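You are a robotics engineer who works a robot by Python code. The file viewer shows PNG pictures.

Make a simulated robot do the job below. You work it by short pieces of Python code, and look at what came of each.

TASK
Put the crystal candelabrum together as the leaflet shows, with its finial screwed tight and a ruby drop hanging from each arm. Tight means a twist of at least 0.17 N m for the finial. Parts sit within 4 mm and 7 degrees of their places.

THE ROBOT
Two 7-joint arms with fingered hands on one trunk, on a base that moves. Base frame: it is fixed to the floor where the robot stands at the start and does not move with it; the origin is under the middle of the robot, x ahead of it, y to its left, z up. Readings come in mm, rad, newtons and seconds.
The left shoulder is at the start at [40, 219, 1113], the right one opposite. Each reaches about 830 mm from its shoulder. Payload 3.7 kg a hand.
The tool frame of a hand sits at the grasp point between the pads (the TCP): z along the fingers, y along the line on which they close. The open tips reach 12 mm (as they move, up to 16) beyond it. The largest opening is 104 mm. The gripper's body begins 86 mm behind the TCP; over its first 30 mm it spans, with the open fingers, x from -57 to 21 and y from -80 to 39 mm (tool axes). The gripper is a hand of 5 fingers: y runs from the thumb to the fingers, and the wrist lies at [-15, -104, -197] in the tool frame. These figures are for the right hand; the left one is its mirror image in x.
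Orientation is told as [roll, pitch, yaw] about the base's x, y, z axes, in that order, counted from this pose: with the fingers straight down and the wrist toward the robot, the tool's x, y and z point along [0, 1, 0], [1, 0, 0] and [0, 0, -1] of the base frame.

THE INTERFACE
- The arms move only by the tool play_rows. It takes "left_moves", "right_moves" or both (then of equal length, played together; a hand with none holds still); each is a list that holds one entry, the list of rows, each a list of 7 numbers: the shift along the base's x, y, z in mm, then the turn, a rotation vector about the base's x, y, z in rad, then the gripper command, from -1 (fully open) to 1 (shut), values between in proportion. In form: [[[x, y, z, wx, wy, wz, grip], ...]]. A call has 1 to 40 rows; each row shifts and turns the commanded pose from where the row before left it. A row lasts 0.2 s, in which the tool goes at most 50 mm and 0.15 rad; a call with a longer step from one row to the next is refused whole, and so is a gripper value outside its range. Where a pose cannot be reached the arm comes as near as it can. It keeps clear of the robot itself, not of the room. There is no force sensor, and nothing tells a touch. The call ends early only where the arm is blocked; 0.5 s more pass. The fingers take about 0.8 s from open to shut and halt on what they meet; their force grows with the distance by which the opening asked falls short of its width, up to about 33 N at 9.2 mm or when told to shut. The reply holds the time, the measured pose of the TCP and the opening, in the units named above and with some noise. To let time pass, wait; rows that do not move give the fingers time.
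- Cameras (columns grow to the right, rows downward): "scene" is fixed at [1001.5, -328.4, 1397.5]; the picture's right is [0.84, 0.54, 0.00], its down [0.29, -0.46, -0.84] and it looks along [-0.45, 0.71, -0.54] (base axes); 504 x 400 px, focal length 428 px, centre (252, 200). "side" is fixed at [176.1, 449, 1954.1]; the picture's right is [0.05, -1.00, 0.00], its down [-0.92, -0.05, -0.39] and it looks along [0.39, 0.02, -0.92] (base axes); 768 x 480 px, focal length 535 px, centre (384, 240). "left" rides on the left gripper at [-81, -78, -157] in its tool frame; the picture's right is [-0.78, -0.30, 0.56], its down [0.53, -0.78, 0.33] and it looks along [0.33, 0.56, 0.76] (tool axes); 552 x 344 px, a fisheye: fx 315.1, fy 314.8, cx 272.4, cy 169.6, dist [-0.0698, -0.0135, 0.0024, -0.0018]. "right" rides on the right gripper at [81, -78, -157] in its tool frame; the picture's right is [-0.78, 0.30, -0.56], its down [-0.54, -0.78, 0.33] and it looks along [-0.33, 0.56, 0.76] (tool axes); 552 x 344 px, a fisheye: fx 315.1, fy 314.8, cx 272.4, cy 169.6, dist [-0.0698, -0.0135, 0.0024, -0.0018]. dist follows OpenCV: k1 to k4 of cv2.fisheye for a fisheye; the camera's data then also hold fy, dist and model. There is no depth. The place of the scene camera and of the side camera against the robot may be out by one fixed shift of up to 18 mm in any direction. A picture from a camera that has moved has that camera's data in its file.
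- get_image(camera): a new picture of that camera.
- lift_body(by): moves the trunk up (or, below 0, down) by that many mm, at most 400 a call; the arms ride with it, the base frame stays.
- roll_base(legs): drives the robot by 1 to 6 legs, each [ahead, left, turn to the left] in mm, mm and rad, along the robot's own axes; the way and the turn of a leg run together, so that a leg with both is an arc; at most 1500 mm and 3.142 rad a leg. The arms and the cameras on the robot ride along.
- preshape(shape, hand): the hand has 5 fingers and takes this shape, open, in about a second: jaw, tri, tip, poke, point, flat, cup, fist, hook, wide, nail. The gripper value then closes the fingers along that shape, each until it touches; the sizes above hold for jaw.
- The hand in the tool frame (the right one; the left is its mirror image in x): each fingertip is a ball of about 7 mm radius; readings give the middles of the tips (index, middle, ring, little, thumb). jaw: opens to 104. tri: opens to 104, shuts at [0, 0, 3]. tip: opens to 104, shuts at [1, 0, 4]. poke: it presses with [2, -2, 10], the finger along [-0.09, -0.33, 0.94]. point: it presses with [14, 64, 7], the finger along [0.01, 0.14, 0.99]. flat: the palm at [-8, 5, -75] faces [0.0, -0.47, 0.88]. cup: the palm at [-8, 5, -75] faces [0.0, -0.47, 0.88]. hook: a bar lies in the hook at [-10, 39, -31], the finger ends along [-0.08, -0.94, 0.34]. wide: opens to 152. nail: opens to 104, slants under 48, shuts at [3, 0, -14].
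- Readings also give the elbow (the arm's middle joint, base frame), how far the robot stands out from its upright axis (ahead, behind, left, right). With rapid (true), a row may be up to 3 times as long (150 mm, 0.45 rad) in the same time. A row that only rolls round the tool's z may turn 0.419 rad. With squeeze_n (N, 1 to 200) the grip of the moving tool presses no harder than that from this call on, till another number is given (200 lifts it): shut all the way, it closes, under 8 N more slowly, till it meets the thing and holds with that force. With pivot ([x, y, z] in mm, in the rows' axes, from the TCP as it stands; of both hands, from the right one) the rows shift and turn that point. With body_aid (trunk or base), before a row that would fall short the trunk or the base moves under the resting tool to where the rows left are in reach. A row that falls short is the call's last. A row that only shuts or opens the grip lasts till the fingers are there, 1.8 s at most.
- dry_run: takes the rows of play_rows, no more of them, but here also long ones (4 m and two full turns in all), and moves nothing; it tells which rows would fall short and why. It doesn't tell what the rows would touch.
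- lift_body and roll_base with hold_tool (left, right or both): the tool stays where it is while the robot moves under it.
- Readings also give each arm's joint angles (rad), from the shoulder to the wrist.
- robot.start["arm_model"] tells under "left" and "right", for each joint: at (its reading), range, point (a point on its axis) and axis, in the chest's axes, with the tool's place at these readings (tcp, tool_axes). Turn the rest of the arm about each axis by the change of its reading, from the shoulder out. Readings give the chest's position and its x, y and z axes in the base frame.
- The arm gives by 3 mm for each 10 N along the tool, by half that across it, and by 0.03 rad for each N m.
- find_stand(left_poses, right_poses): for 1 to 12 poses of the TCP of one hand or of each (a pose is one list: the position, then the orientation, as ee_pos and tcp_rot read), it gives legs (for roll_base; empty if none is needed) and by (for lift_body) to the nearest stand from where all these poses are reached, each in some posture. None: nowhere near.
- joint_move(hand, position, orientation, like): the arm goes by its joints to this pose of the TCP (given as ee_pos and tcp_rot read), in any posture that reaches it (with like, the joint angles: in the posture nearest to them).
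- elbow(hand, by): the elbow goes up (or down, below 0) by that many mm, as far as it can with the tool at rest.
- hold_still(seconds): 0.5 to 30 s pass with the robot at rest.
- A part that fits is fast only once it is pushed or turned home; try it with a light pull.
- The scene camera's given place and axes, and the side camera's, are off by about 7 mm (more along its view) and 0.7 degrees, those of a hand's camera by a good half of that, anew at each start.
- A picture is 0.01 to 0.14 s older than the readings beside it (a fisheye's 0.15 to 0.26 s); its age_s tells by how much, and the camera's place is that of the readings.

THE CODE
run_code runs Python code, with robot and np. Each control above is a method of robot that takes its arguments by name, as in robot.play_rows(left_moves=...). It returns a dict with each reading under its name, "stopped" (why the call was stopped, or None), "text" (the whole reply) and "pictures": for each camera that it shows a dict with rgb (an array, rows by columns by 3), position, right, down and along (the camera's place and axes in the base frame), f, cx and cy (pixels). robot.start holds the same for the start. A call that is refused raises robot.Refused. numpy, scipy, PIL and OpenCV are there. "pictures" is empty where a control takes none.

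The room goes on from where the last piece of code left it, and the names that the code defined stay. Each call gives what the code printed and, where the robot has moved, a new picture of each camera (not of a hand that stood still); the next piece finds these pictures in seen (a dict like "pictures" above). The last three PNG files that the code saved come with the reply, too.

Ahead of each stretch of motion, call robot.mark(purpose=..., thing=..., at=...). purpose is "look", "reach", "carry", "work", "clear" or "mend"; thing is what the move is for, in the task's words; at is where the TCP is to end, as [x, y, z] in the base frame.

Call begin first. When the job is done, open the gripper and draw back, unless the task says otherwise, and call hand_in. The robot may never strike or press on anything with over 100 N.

Request:
begin()

```text
The code runs in /workdir/runs/start0.
time: 0.0
left_ee_pos: [182.9, 560.2, 1069.5]
left_tcp_rot: [0.001, 0.001, -0.001]
left_grip_width: 103.4
left_shape: jaw
left_fingertips: [[-6.6, 57.6, 2.8], [11.0, 59.4, 4.3], [27.4, 59.5, -0.1], [42.6, 57.5, -18.4], [0.0, -58.7, 1.1]]
left_joint angles: [1.716, 2.246, -1.082, 1.915, 1.885, -1.545, -0.262]
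left_elbow: [-144.8, 476.5, 1094.6]
right_ee_pos: [421.3, 48.4, 1049.2]
right_tcp_rot: [0.0, -0.001, 0.0]
right_grip_width: 103.5
right_shape: jaw
right_fingertips: [[5.2, 58.0, 2.4], [-10.8, 58.4, 3.9], [-28.8, 58.7, 0.3], [-43.1, 56.8, -18.7], [-0.5, -58.5, 2.1]]
right_joint angles: [1.894, 0.194, -1.466, 1.869, -1.864, 1.698, -1.499]
right_elbow: [337.7, -262.0, 1215.3]
trunk travel left (down, up): [-350.0, 121.0]
robot x, y, heading: [-1.3, -1.4, -0.003]
stands out: [498.0, 375.0, 622.0, 314.0]
chest position: [1.0, 3.0, 1120.0]
chest axes: [[1.0, 0.0, 0.0001], [0.0, 1.0, -0.0023], [-0.0001, 0.0023, 1.0]]
at 0 s; pictures: scene, right, left, side
```

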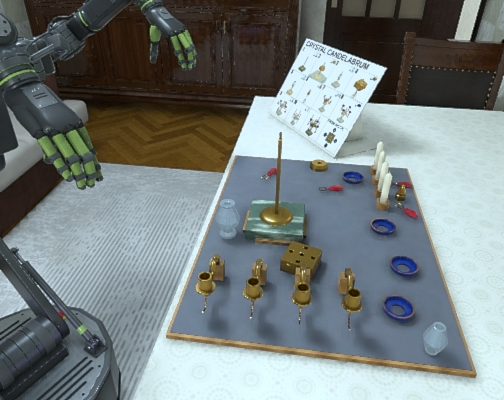

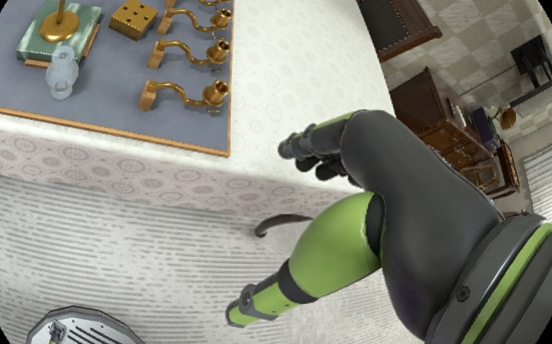

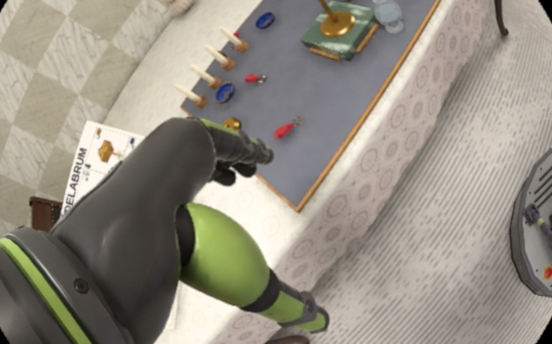

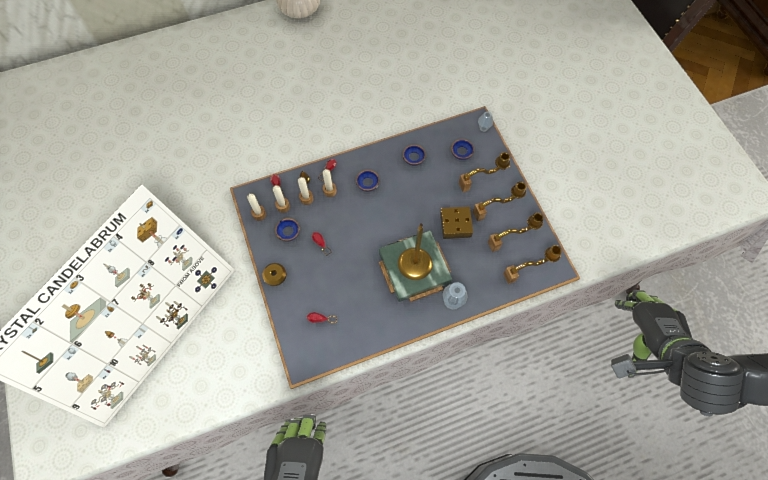

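```python
from PIL import Image
import cv2, json
print(robot.start.keys())
P=robot.start['pictures']
for k,v in P.items():
    print(k,{a:(b if a!='rgb' else b.shape) for a,b in v.items()})
print(robot.start['arm_model'])
def crop(img,box,s,name):
    im=Image.fromarray(np.asarray(img).astype(np.uint8)).crop(box)
    im=im.resize((int(im.width*s),int(im.height*s)),Image.LANCZOS); im.save(name)
crop(P['side']['rgb'],(0,175,245,435),5,'a.png')
crop(P['scene']['rgb'],(260,30,400,170),8,'b.png')
crop(P['side']['rgb'],(220,90,590,390),4,'c.png')
```

```text
dict_keys(['stopped', 'text', 'time', 'left_ee_pos', 'left_tcp_rot', 'left_grip_width', 'left_shape', 'left_fingertips', 'left_joint angles', 'left_elbow', 'right_ee_pos', 'right_tcp_rot', 'right_grip_width', 'right_shape', 'right_fingertips', 'right_joint angles', 'right_elbow', 'trunk travel left (down, up)', 'robot x, y, heading', 'stands out', 'chest position', 'chest axes', 'pictures', 'arm_model'])
scene {'position': array([1001.5, -328.4, 1397.5]), 'right': array([0.8426, 0.5386, 0.    ]), 'down': array([ 0.2922, -0.4571, -0.84  ]), 'along': array([-0.4524,  0.7077, -0.5426]), 'f': 427.7, 'cx': 252.0, 'cy': 200.0, 'age_s': 0.022, 'rgb': (400, 504, 3)}
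right {'position': array([ 345. ,  130.4, 1207.4]), 'right': array([ 0.2968, -0.7747,  0.5584]), 'down': array([-0.7766, -0.5361, -0.331 ]), 'along': array([ 0.5557, -0.3354, -0.7607]), 'f': 315.1, 'cx': 272.4, 'cy': 169.6, 'fy': 314.8, 'dist': array([-0.0698, -0.0135,  0.0024, -0.0018]), 'model': 'fisheye', 'age_s': 0.192, 'rgb': (344, 552, 3)}
left {'position': array([ 105.1,  478.1, 1226.9]), 'right': array([-0.2946, -0.7764, -0.5572]), 'down': array([-0.7764,  0.5343, -0.3341]), 'along': array([ 0.5571,  0.3343, -0.7602]), 'f': 315.1, 'cx': 272.4, 'cy': 169.6, 'fy': 314.8, 'dist': array([-0.0698, -0.0135,  0.0024, -0.0018]), 'model': 'fisheye', 'age_s': 0.163, 'rgb': (344, 552, 3)}
side {'position': array([ 176.1,  449. , 1954.1]), 'right': array([ 0.0527, -0.9986,  0.    ]), 'down': array([-0.9193, -0.0486, -0.3906]), 'along': array([ 0.3901,  0.0206, -0.9206]), 'f': 534.9, 'cx': 384.0, 'cy': 240.0, 'age_s': 0.018, 'rgb': (480, 768, 3)}
{'left': {'at': [1.71514, 2.24641, -1.08228, 1.91428, 1.88461, -1.54444, -0.26093], 'range': [[-1.15192, 2.96706], [-0.40143, 2.56563], [-2.56563, 2.56563], [0.03491, 2.51327], [-2.86234, 2.86234], [-2.00713, 2.00713], [-3.00197, 3.00197]], 'point': [[40.1, 148.1, -7.1], [40.1, 216.6, -6.9], [-18.8, 290.9, -15.3], [-144.0, 475.2, -23.6], [-77.7, 517.6, 31.2], [79.0, 568.5, 143.0], [112.1, 568.7, 99.0]], 'axis': [[0.0, -1.0, -0.0023], [-0.1437, -0.0023, 0.9896], [0.6189, -0.7805, 0.0881], [0.4893, 0.2954, -0.8206], [-0.787, -0.256, -0.5614], [0.2065, -0.9667, 0.1513], [-0.602, -0.0036, 0.7985]], 'slides': [False, False, False, False, False, False, False], 'tcp': [183.5, 554.4, -54.3], 'tool_axes': [[-0.0004, 1.0, 0.0041], [1.0, 0.0004, 0.0002], [0.0002, 0.0041, -1.0]]}, 'right': {'at': [1.89351, 0.19338, -1.4666, 1.86995, -1.86331, 1.69803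, -1.49976], 'range': [[-1.15192, 2.96706], [-0.40143, 2.56563], [-2.56563, 2.56563], [0.03491, 2.51327], [-2.86234, 2.86234], [-2.00713, 2.00713], [-3.00197, 3.00197]], 'point': [[40.1, -153.2, -7.8], [40.1, -221.7, -7.9], [128.6, -240.1, 21.6], [338.3, -263.4, 93.9], [344.5, -168.6, 106.6], [318.1, 28.3, 119.2], [351.2, 28.5, 75.2]], 'axis': [[0.0, -1.0, -0.0023], [0.3171, 0.0022, -0.9484], [0.9307, -0.193, 0.3107], [-0.3343, -0.1043, 0.9367], [-0.1325, 0.9892, 0.0628], [-0.797, -0.0686, -0.6], [0.6013, 0.003, -0.7991]], 'slides': [False, False, False, False, False, False, False], 'tcp': [422.4, 44.1, -78.1], 'tool_axes': [[0.0001, 1.0, 0.0039], [1.0, -0.0001, -0.0007], [-0.0007, 0.0039, -1.0]]}}
at 0 s; pictures: a.png, b.png, c.png
```

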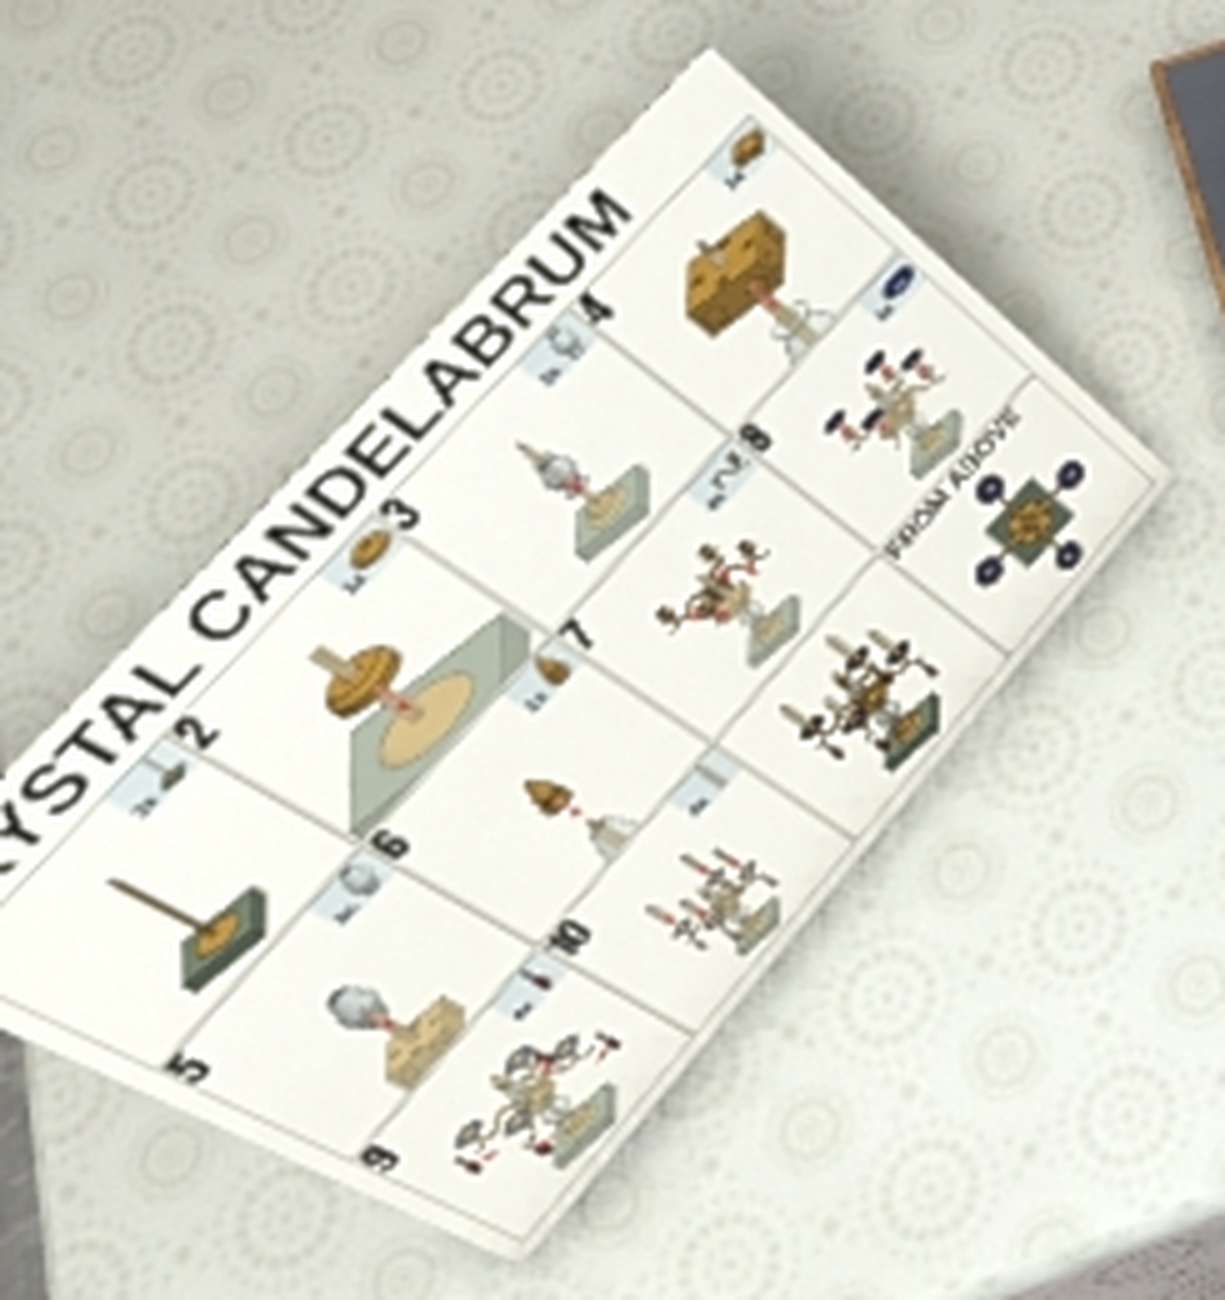

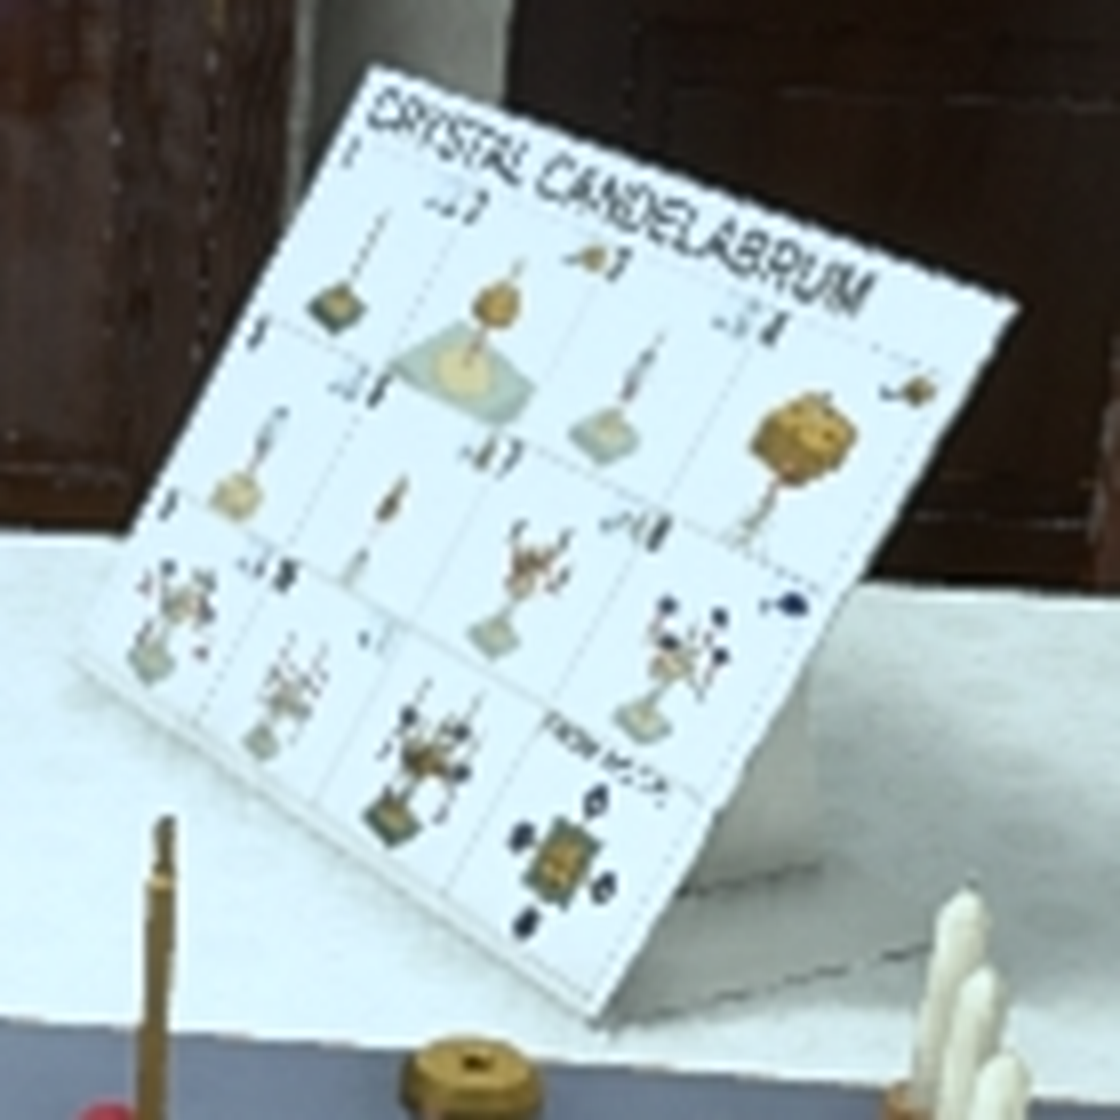

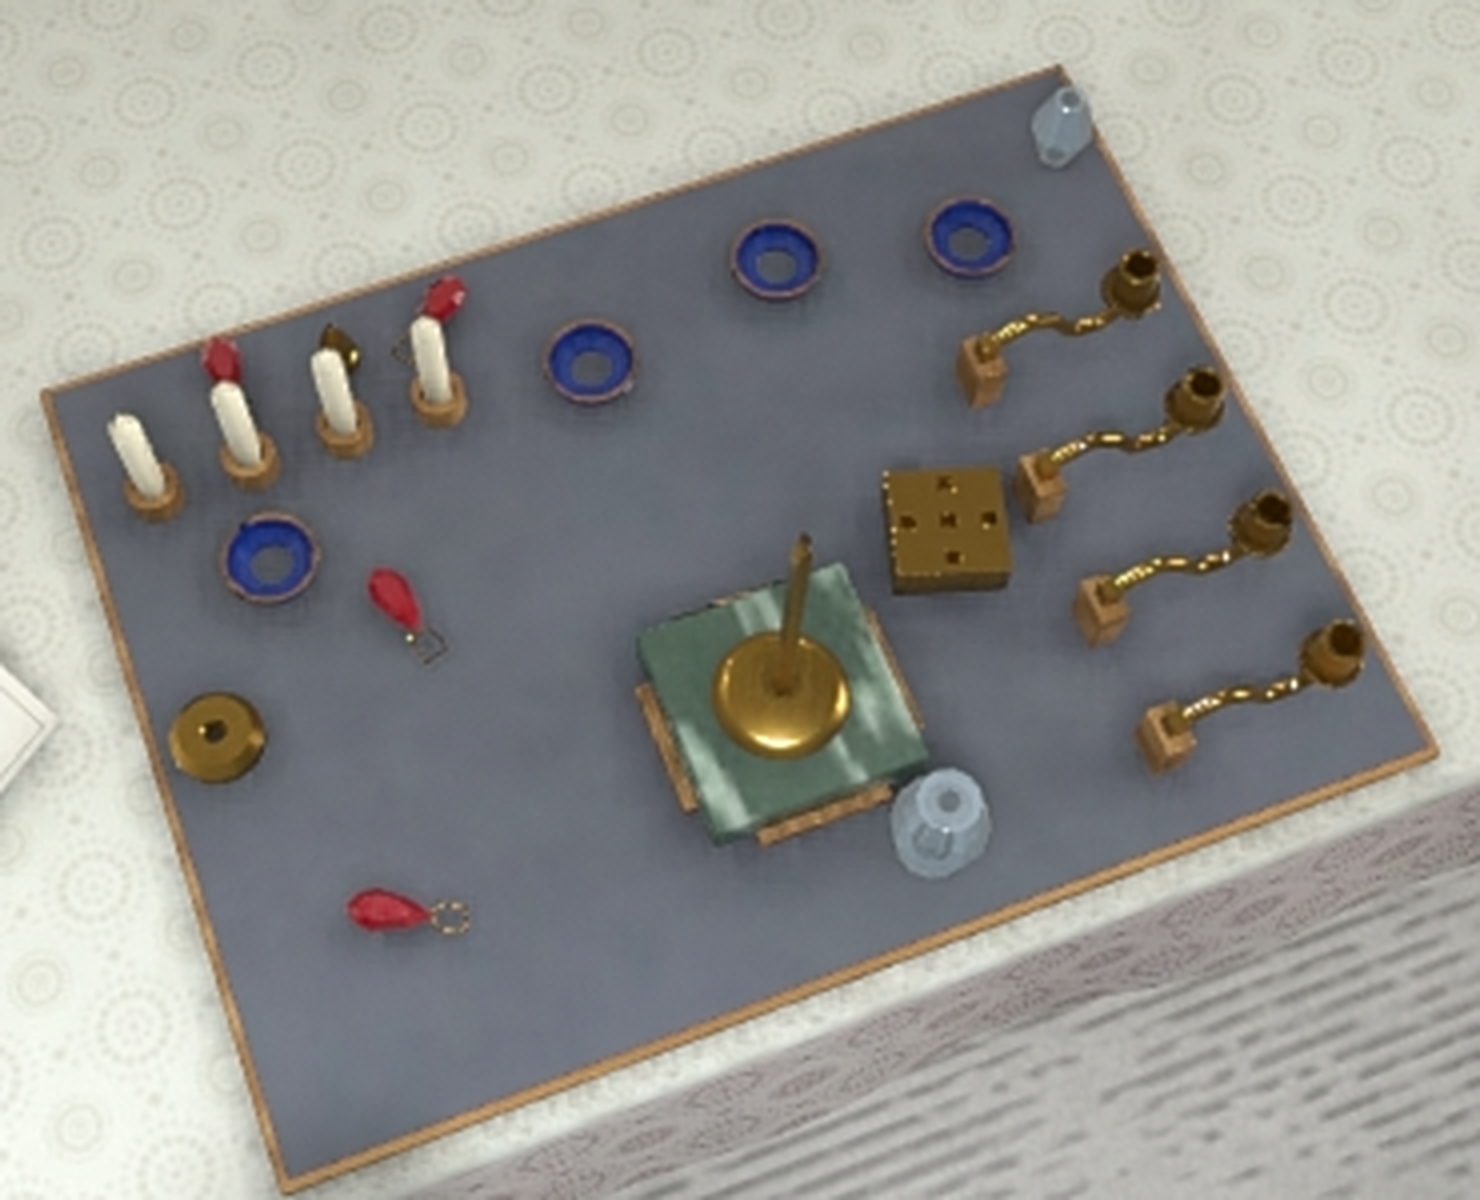

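```python
def avg(cam,n=6):
    ims=[robot.get_image(camera=cam) for i in range(n)]
    p=dict(ims[-1]['pictures'][cam])
    p['rgb']=np.mean([i['pictures'][cam]['rgb'].astype(float) for i in ims],0)
    return p
A0={c:avg(c,8) for c in ['scene','side','left','right']}
crop(A0['scene']['rgb'],(160,120,330,340),7,'a.png')
crop(A0['scene']['rgb'],(300,130,480,380),6,'b.png')
crop(A0['right']['rgb'],(0,0,250,170),6,'c.png')
print(robot.get_image(camera='scene')['text'])
```

```text
taken
at 0 s; pictures: a.png, b.png, c.png
```

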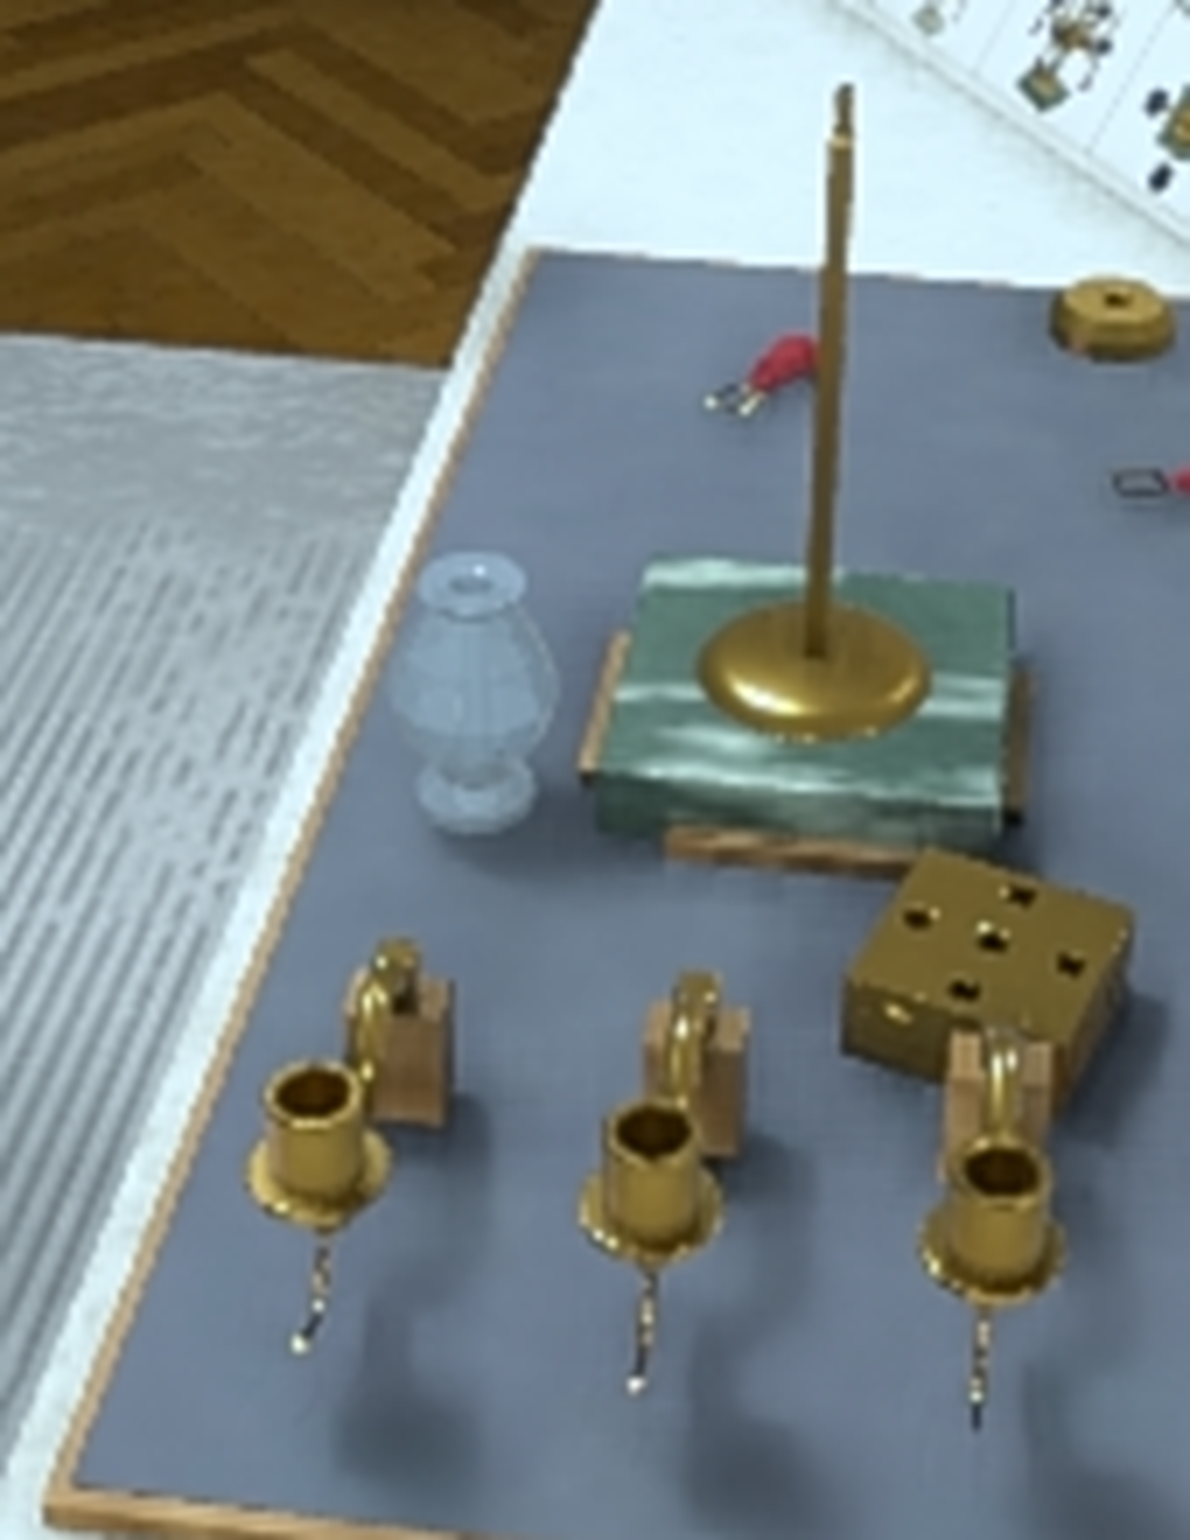

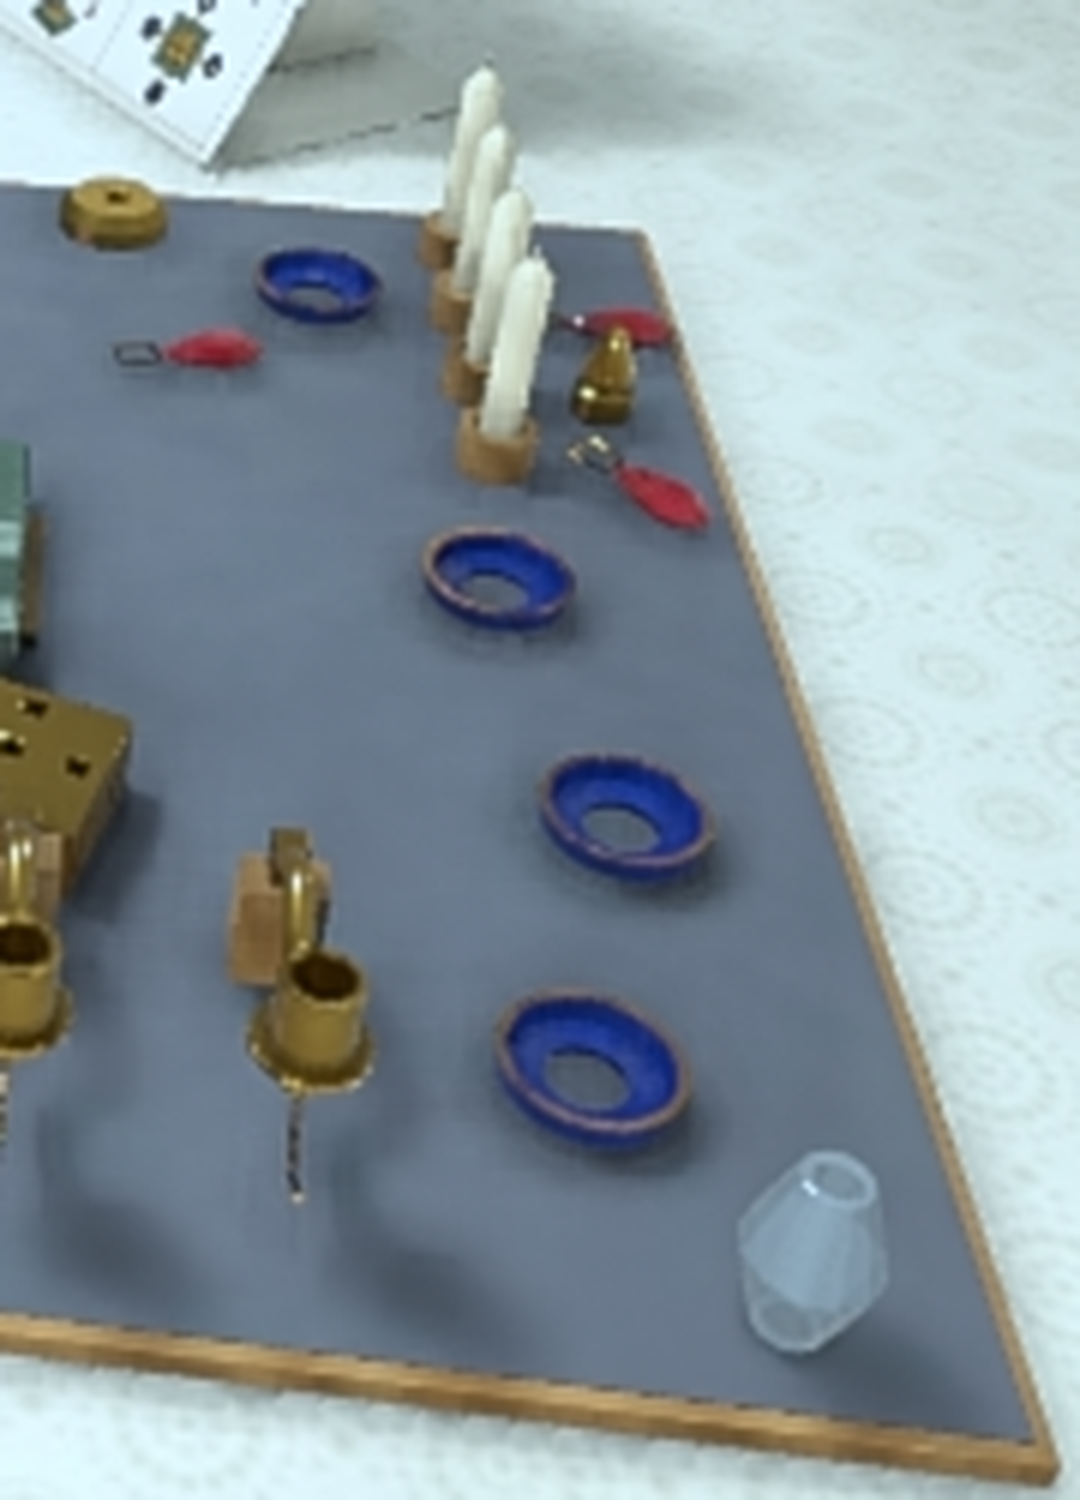

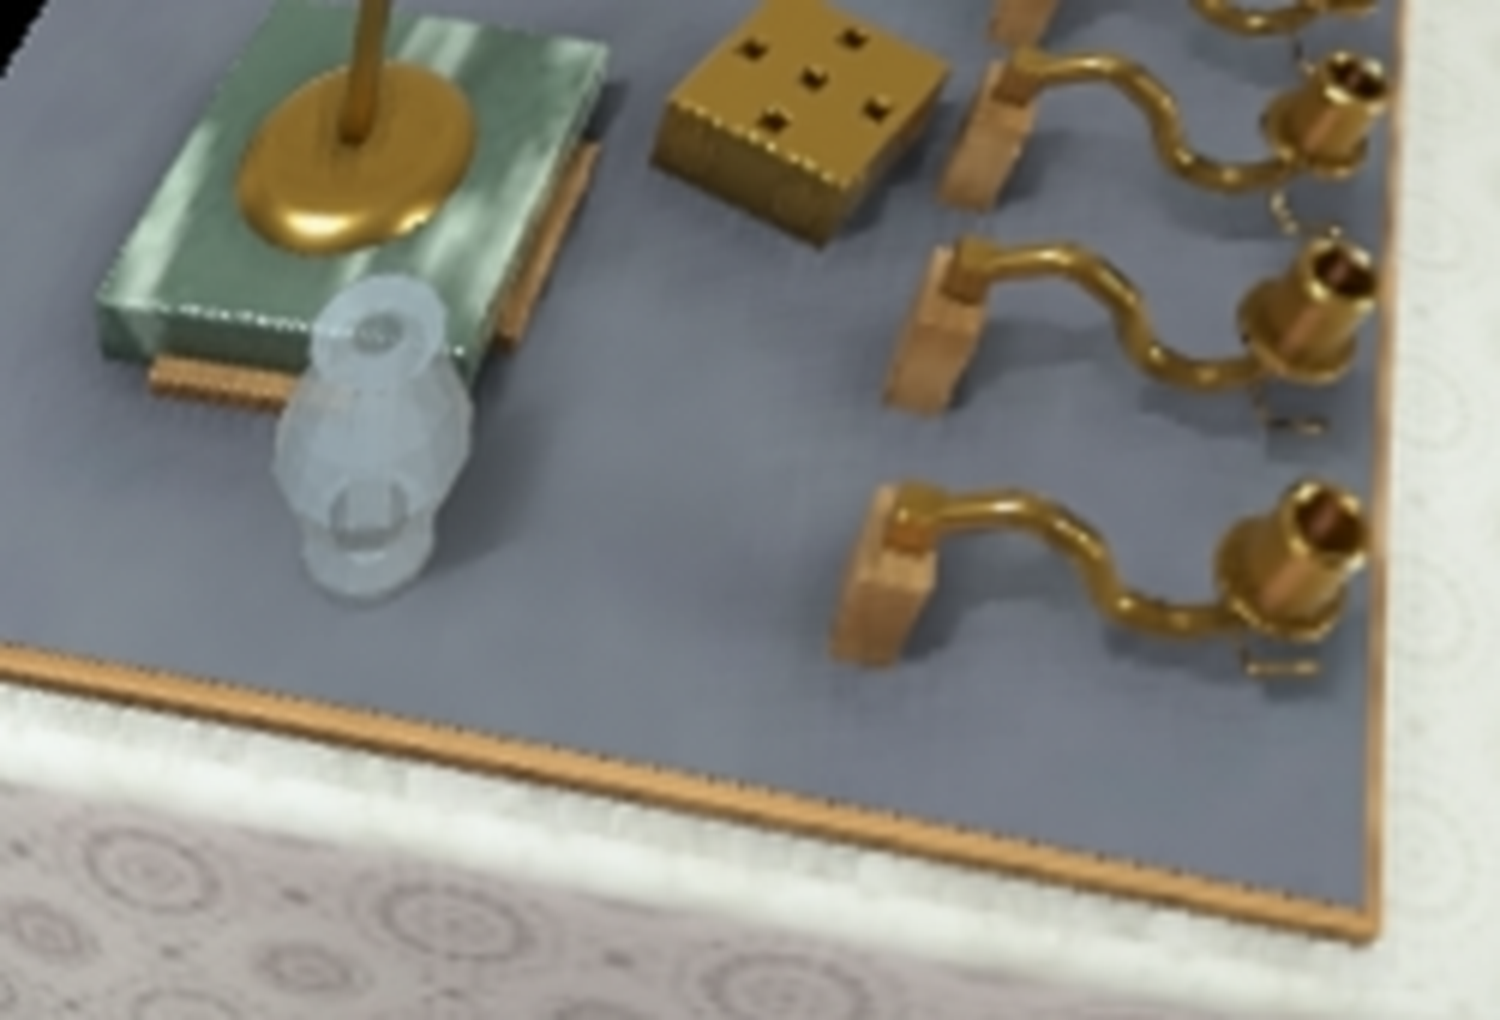

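```python
from scipy.spatial.transform import Rotation as Rot
from scipy.optimize import least_squares
from PIL import ImageDraw
def camR(p): return np.stack([p['right'],p['down'],p['along']],1).astype(float)
def projc(Xc,p):
    Xc=np.atleast_2d(Xc)
    if p.get('model')=='fisheye':
        r=np.hypot(Xc[:,0],Xc[:,1]); th=np.arctan2(r,Xc[:,2]); k=p['dist']
        td=th*(1+k[0]*th**2+k[1]*th**4+k[2]*th**6+k[3]*th**8); s=td/np.maximum(r,1e-9)
        return np.stack([p['f']*Xc[:,0]*s+p['cx'],p['fy']*Xc[:,1]*s+p['cy']],1)
    return np.stack([p['f']*Xc[:,0]/Xc[:,2]+p['cx'],p['f']*Xc[:,1]/Xc[:,2]+p['cy']],1)
def proj(X,p):
    X=np.asarray(X,float); o=projc((np.atleast_2d(X)-p['position'])@camR(p),p)
    return o[0] if X.ndim==1 else o
def ray(uv,p):
    u,v=uv
    if p.get('model')=='fisheye':
        x=(u-p['cx'])/p['f']; y=(v-p['cy'])/p['fy']; td=np.hypot(x,y); th=td; k=p['dist']
        for i in range(30):
            th-= (th*(1+k[0]*th**2+k[1]*th**4+k[2]*th**6+k[3]*th**8)-td)/(1+3*k[0]*th**2+5*k[1]*th**4+7*k[2]*th**6+9*k[3]*th**8)
        d=np.array([x/td*np.sin(th),y/td*np.sin(th),np.cos(th)])
    else:
        d=np.array([(u-p['cx'])/p['f'],(v-p['cy'])/p['f'],1]); d/=np.linalg.norm(d)
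    return camR(p)@d
def onz(uv,p,z):
    d=ray(uv,p); return p['position']+d*(z-p['position'][2])/d[2]
def tri(obs):
    A=np.zeros((3,3)); b=np.zeros(3)
    for uv,p in obs:
        d=ray(uv,p); d/=np.linalg.norm(d); M=np.eye(3)-np.outer(d,d); A+=M; b+=M@p['position']
    X=np.linalg.solve(A,b)
    return X,[np.round(proj(X,p)-np.array(uv),1) for uv,p in obs]
np.set_printoptions(precision=2,suppress=True,linewidth=160)
# pixel coordinates here: corner convention (pixel i spans i..i+1)
def gcrop(p,box,s,name=None,pts=None,lines=None,step=10,gamma=1.0):
    a=np.clip(np.asarray(p['rgb'],float),0,255); a=(255*(a/255)**gamma).astype(np.uint8)
    im=Image.fromarray(a).crop(box); im=im.resize((int(im.width*s),int(im.height*s)),Image.BICUBIC)
    d=ImageDraw.Draw(im)
    if step:
        for x in range(-(-box[0]//step)*step,box[2],step):
            d.line([((x-box[0])*s,0),((x-box[0])*s,8)],fill=(255,255,0)); d.text(((x-box[0])*s+2,8),str(x),fill=(255,255,0))
        for y in range(-(-box[1]//step)*step,box[3],step):
            d.line([(0,(y-box[1])*s),(8,(y-box[1])*s)],fill=(255,255,0)); d.text((10,(y-box[1])*s-5),str(y),fill=(255,255,0))
    for q in (pts if pts is not None else []):
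        x,y=(q[0]-box[0])*s,(q[1]-box[1])*s
        d.line([(x-4,y),(x+4,y)],fill=(255,0,255)); d.line([(x,y-4),(x,y+4)],fill=(255,0,255))
    for L in (lines or []):
        d.line([((q[0]-box[0])*s,(q[1]-box[1])*s) for q in L],fill=(0,255,0))
    if name: im.save(name)
    return im
sd=A0['side']; sc=A0['scene']; rc=A0['right']; lc=A0['left']
S=lambda x,y:(220+x/4,90+y/4)
C1=lambda x,y:(160+x/7,120+y/7)
C2=lambda x,y:(300+x/6,130+y/6)
R1=lambda x,y:(x/6,y/6)
for n,o in dict(
 rodtop=[(S(805,537),sd),(C1(845,88),sc)],
 hubc=[(S(948,520),sd),(C1(992,941),sc),(R1(814,78),rc)],
 matFR=[(S(1439,752),sd),(C1(45,1500),sc),(R1(1378,925),rc)],
 matBR=[(S(1062,66),sd),(C2(1058,1465),sc)],
 matBL=[(S(42,392),sd),(C2(645,231),sc)],
 matFL=[(S(286,1192),sd),(C1(530,248),sc)],
 vasetop=[(S(950,800),sd),(C1(472,583),sc),(R1(377,333),rc)],
 cup1=[(S(1346,637),sd),(C1(313,1092),sc),(R1(1328,521),rc)],
 collar=[(S(213,731),sd),(C1(1116,299),sc)],
 ).items(): print(n,*tri(o))
gcrop(lc,(170,0,420,220),6,'a.png')
# leaflet rectified from side
src=np.float32([[-22,352],[142.3,184.3],[234,270],[104.5,427.5]])
gcrop(sd,(60,180,240,430),6,'b.png')
```

```text
rodtop [ 605.    401.36 1029.92] [array([-0.3, -0.5]), array([-0.5,  0.2])]
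hubc [720.41 306.07 826.71] [array([ 0.5, -2.8]), array([ 0.9, -2.6]), array([-1.8,  5.1])]
matFR [607.04  22.06 795.11] [array([ 0.1, -4.3]), array([ 4. , -3.4]), array([-0.5,  9.8])]
matBR [1074.52  227.06  783.6 ] [array([-0.4, -1. ]), array([-1.8,  0.5])]
matBL [789.22 860.86 787.8 ] [array([0.1, 0.1]), array([ 0.2, -0. ])]
matFL [317.63 650.8  792.27] [array([0.6, 0.7]), array([ 0.6, -0.1])]
vasetop [532.06 310.66 881.96] [array([ 1.2, -3.2]), array([ 1.3, -1.6]), array([-3.5,  6.7])]
cup1 [634.3  100.25 885.28] [array([-0.1, -3.1]), array([ 2.3, -3.3]), array([-0.6,  8.3])]
collar [567.54 721.   806.5 ] [array([0.2, 0.4]), array([ 0.3, -0.1])]
at 0 s; pictures: a.png, b.png
```

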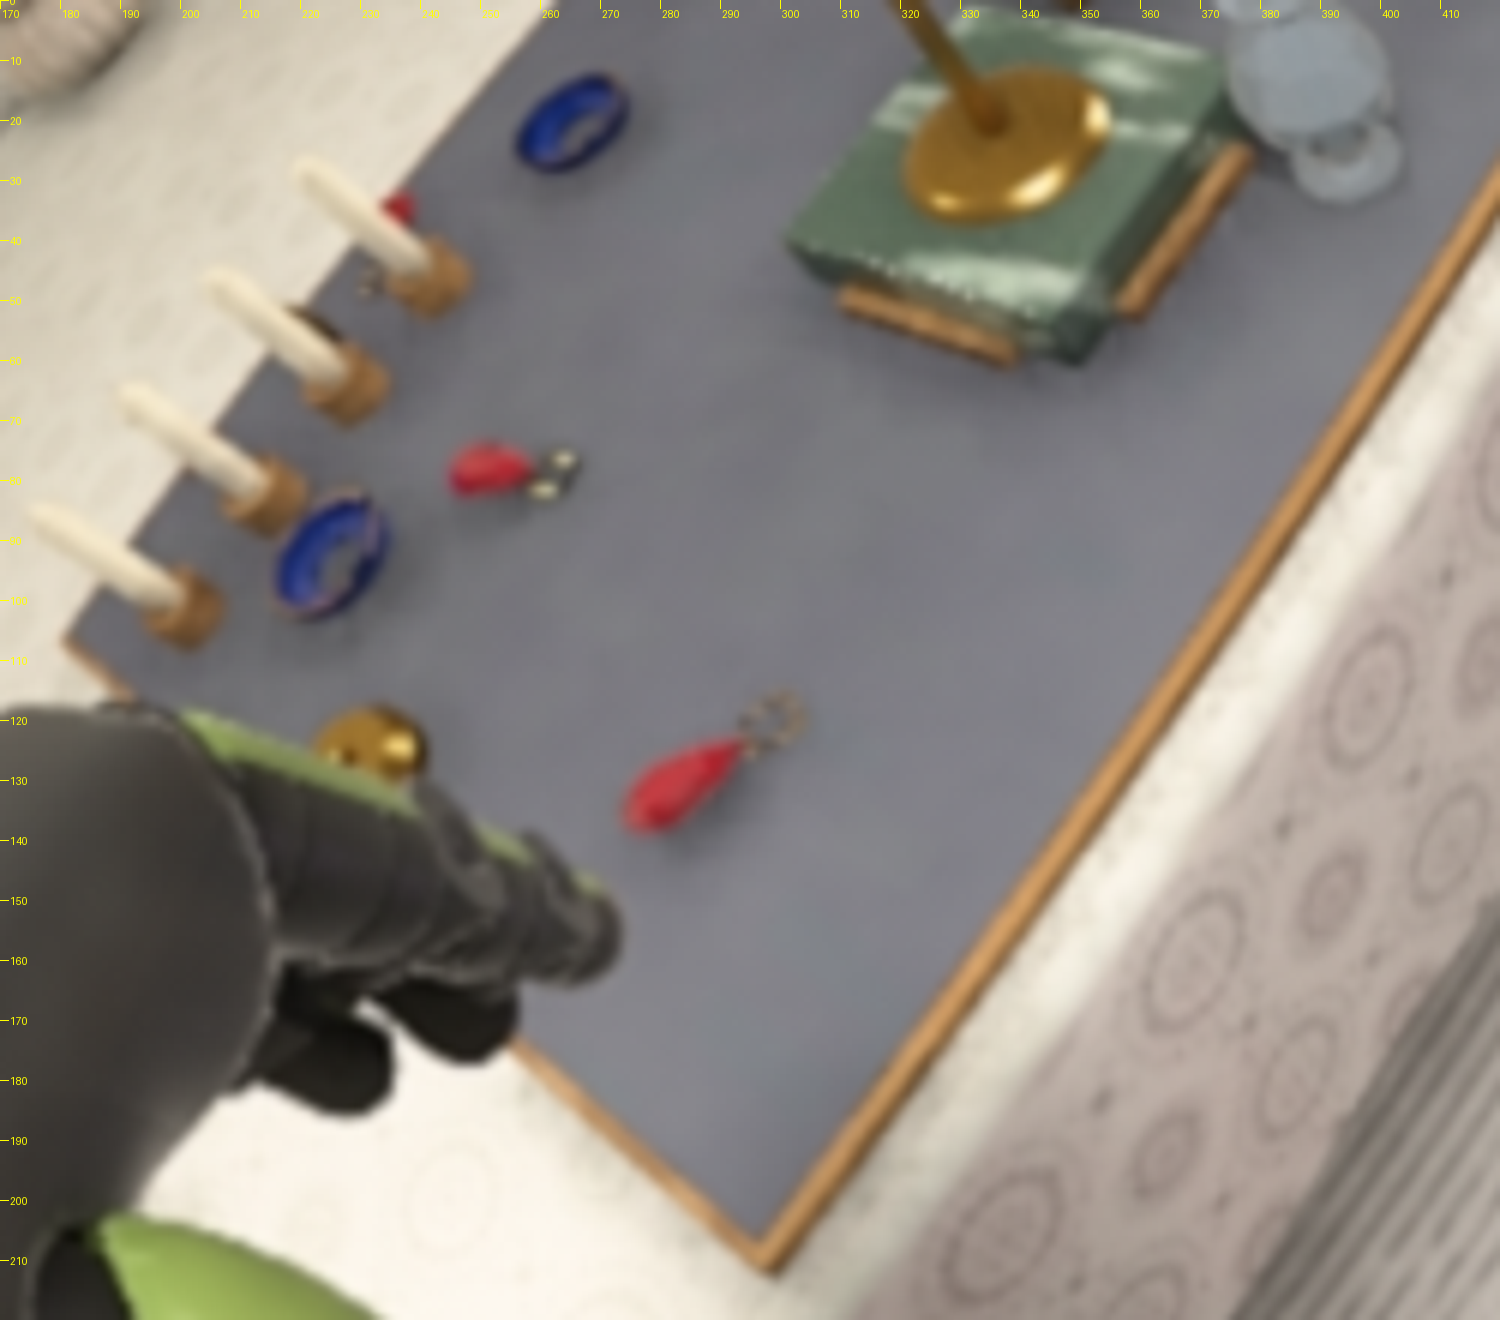

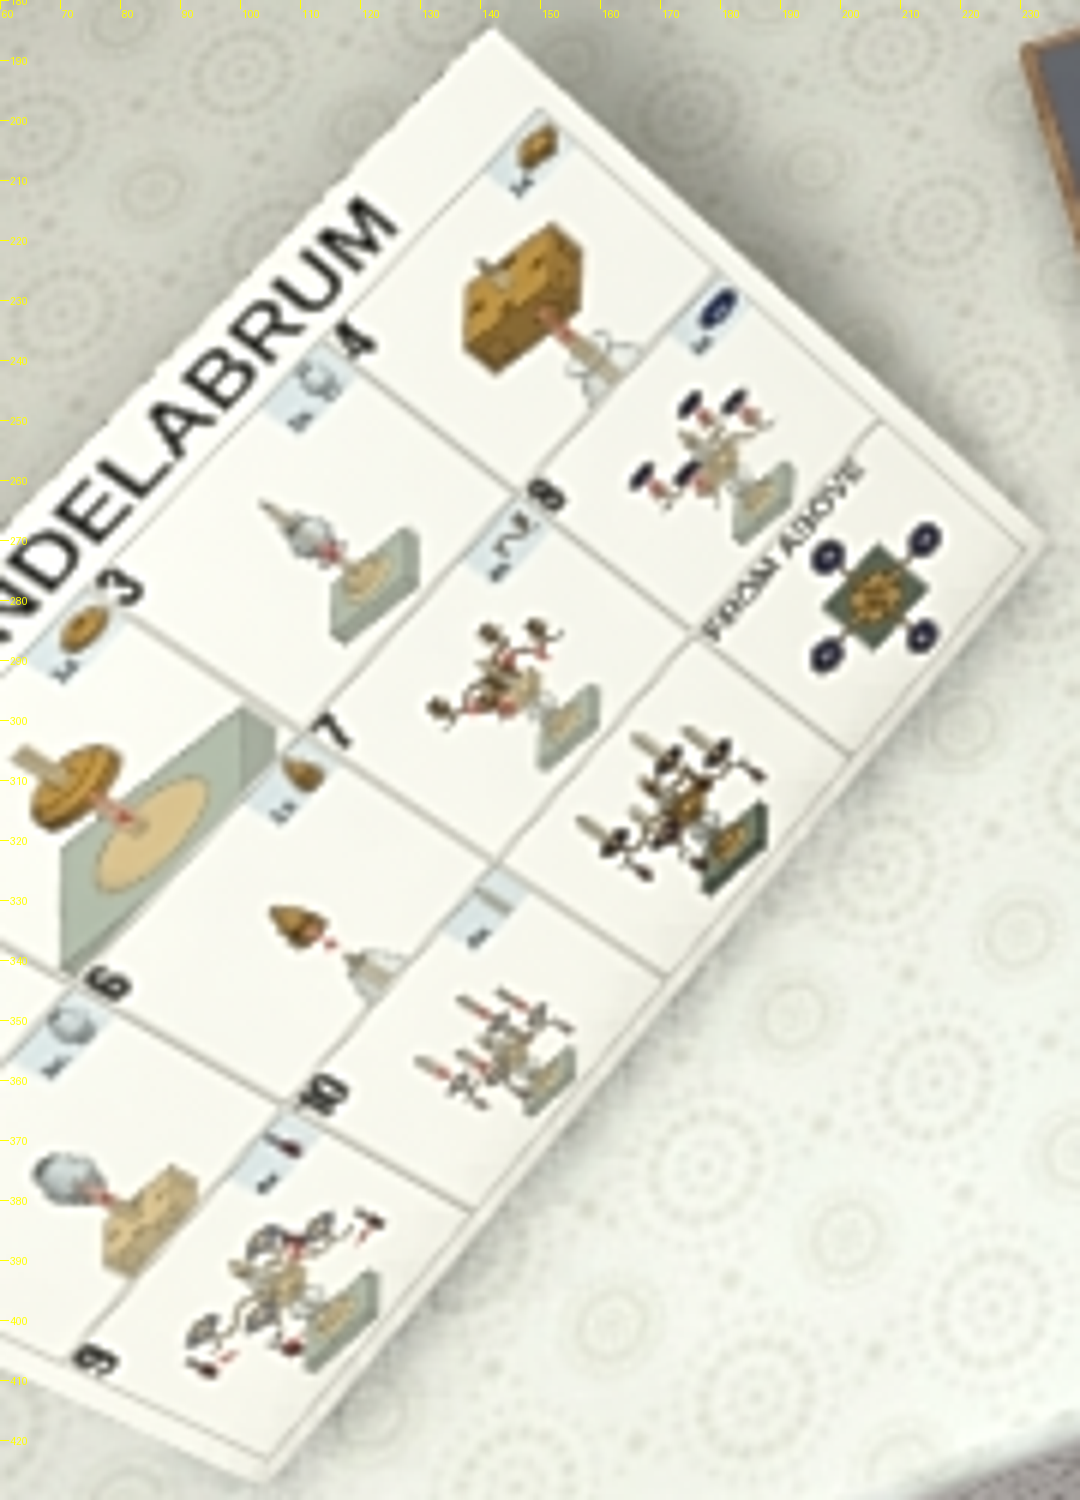

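```python
W=400
src=np.float32([[150,198.3],[231.3,271.3],[104.7,422.7],[32,388.6]])-0.5
dst=np.float32([[4*W,0],[4*W,3*W],[0,3*W],[0,W]])+np.float32([20,20])
H=cv2.getPerspectiveTransform(src,dst)
o=cv2.warpPerspective(sd['rgb'].astype(np.float32),H,(4*W+40,3*W+40),flags=cv2.INTER_CUBIC)
Image.fromarray(np.clip(o,0,255).astype(np.uint8)).save('a.png')
# top view of mat
def topview(p,z,x0,x1,y0,y1,s,name=None):
    xs=np.arange(x1,x0,-1/s); ys=np.arange(y1,y0,-1/s)
    Y,X=np.meshgrid(ys,xs); uv=proj(np.stack([X.ravel(),Y.ravel(),np.full(X.size,z)],1),p)-0.5
    o=cv2.remap(np.asarray(p['rgb'],np.float32),uv[:,0].reshape(X.shape).astype(np.float32),uv[:,1].reshape(X.shape).astype(np.float32),cv2.INTER_CUBIC)
    im=Image.fromarray(np.clip(o,0,255).astype(np.uint8)); d=ImageDraw.Draw(im)
    st=50 if s<4 else 10
    for x in range(int(-(-x0//st)*st),int(x1),st): d.line([(0,(x1-x)*s),(8,(x1-x)*s)],fill=(255,255,0)); d.text((10,(x1-x)*s-5),str(x),fill=(255,255,0))
    for y in range(int(-(-y0//st)*st),int(y1),st): d.line([((y1-y)*s,0),((y1-y)*s,8)],fill=(255,255,0)); d.text(((y1-y)*s+2,8),str(y),fill=(255,255,0))
    if name: im.save(name)
    return im
topview(sd,790,200,1150,-50,1200,1.3,'b.png')
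```

```text
at 0 s; pictures: a.png, b.png
```

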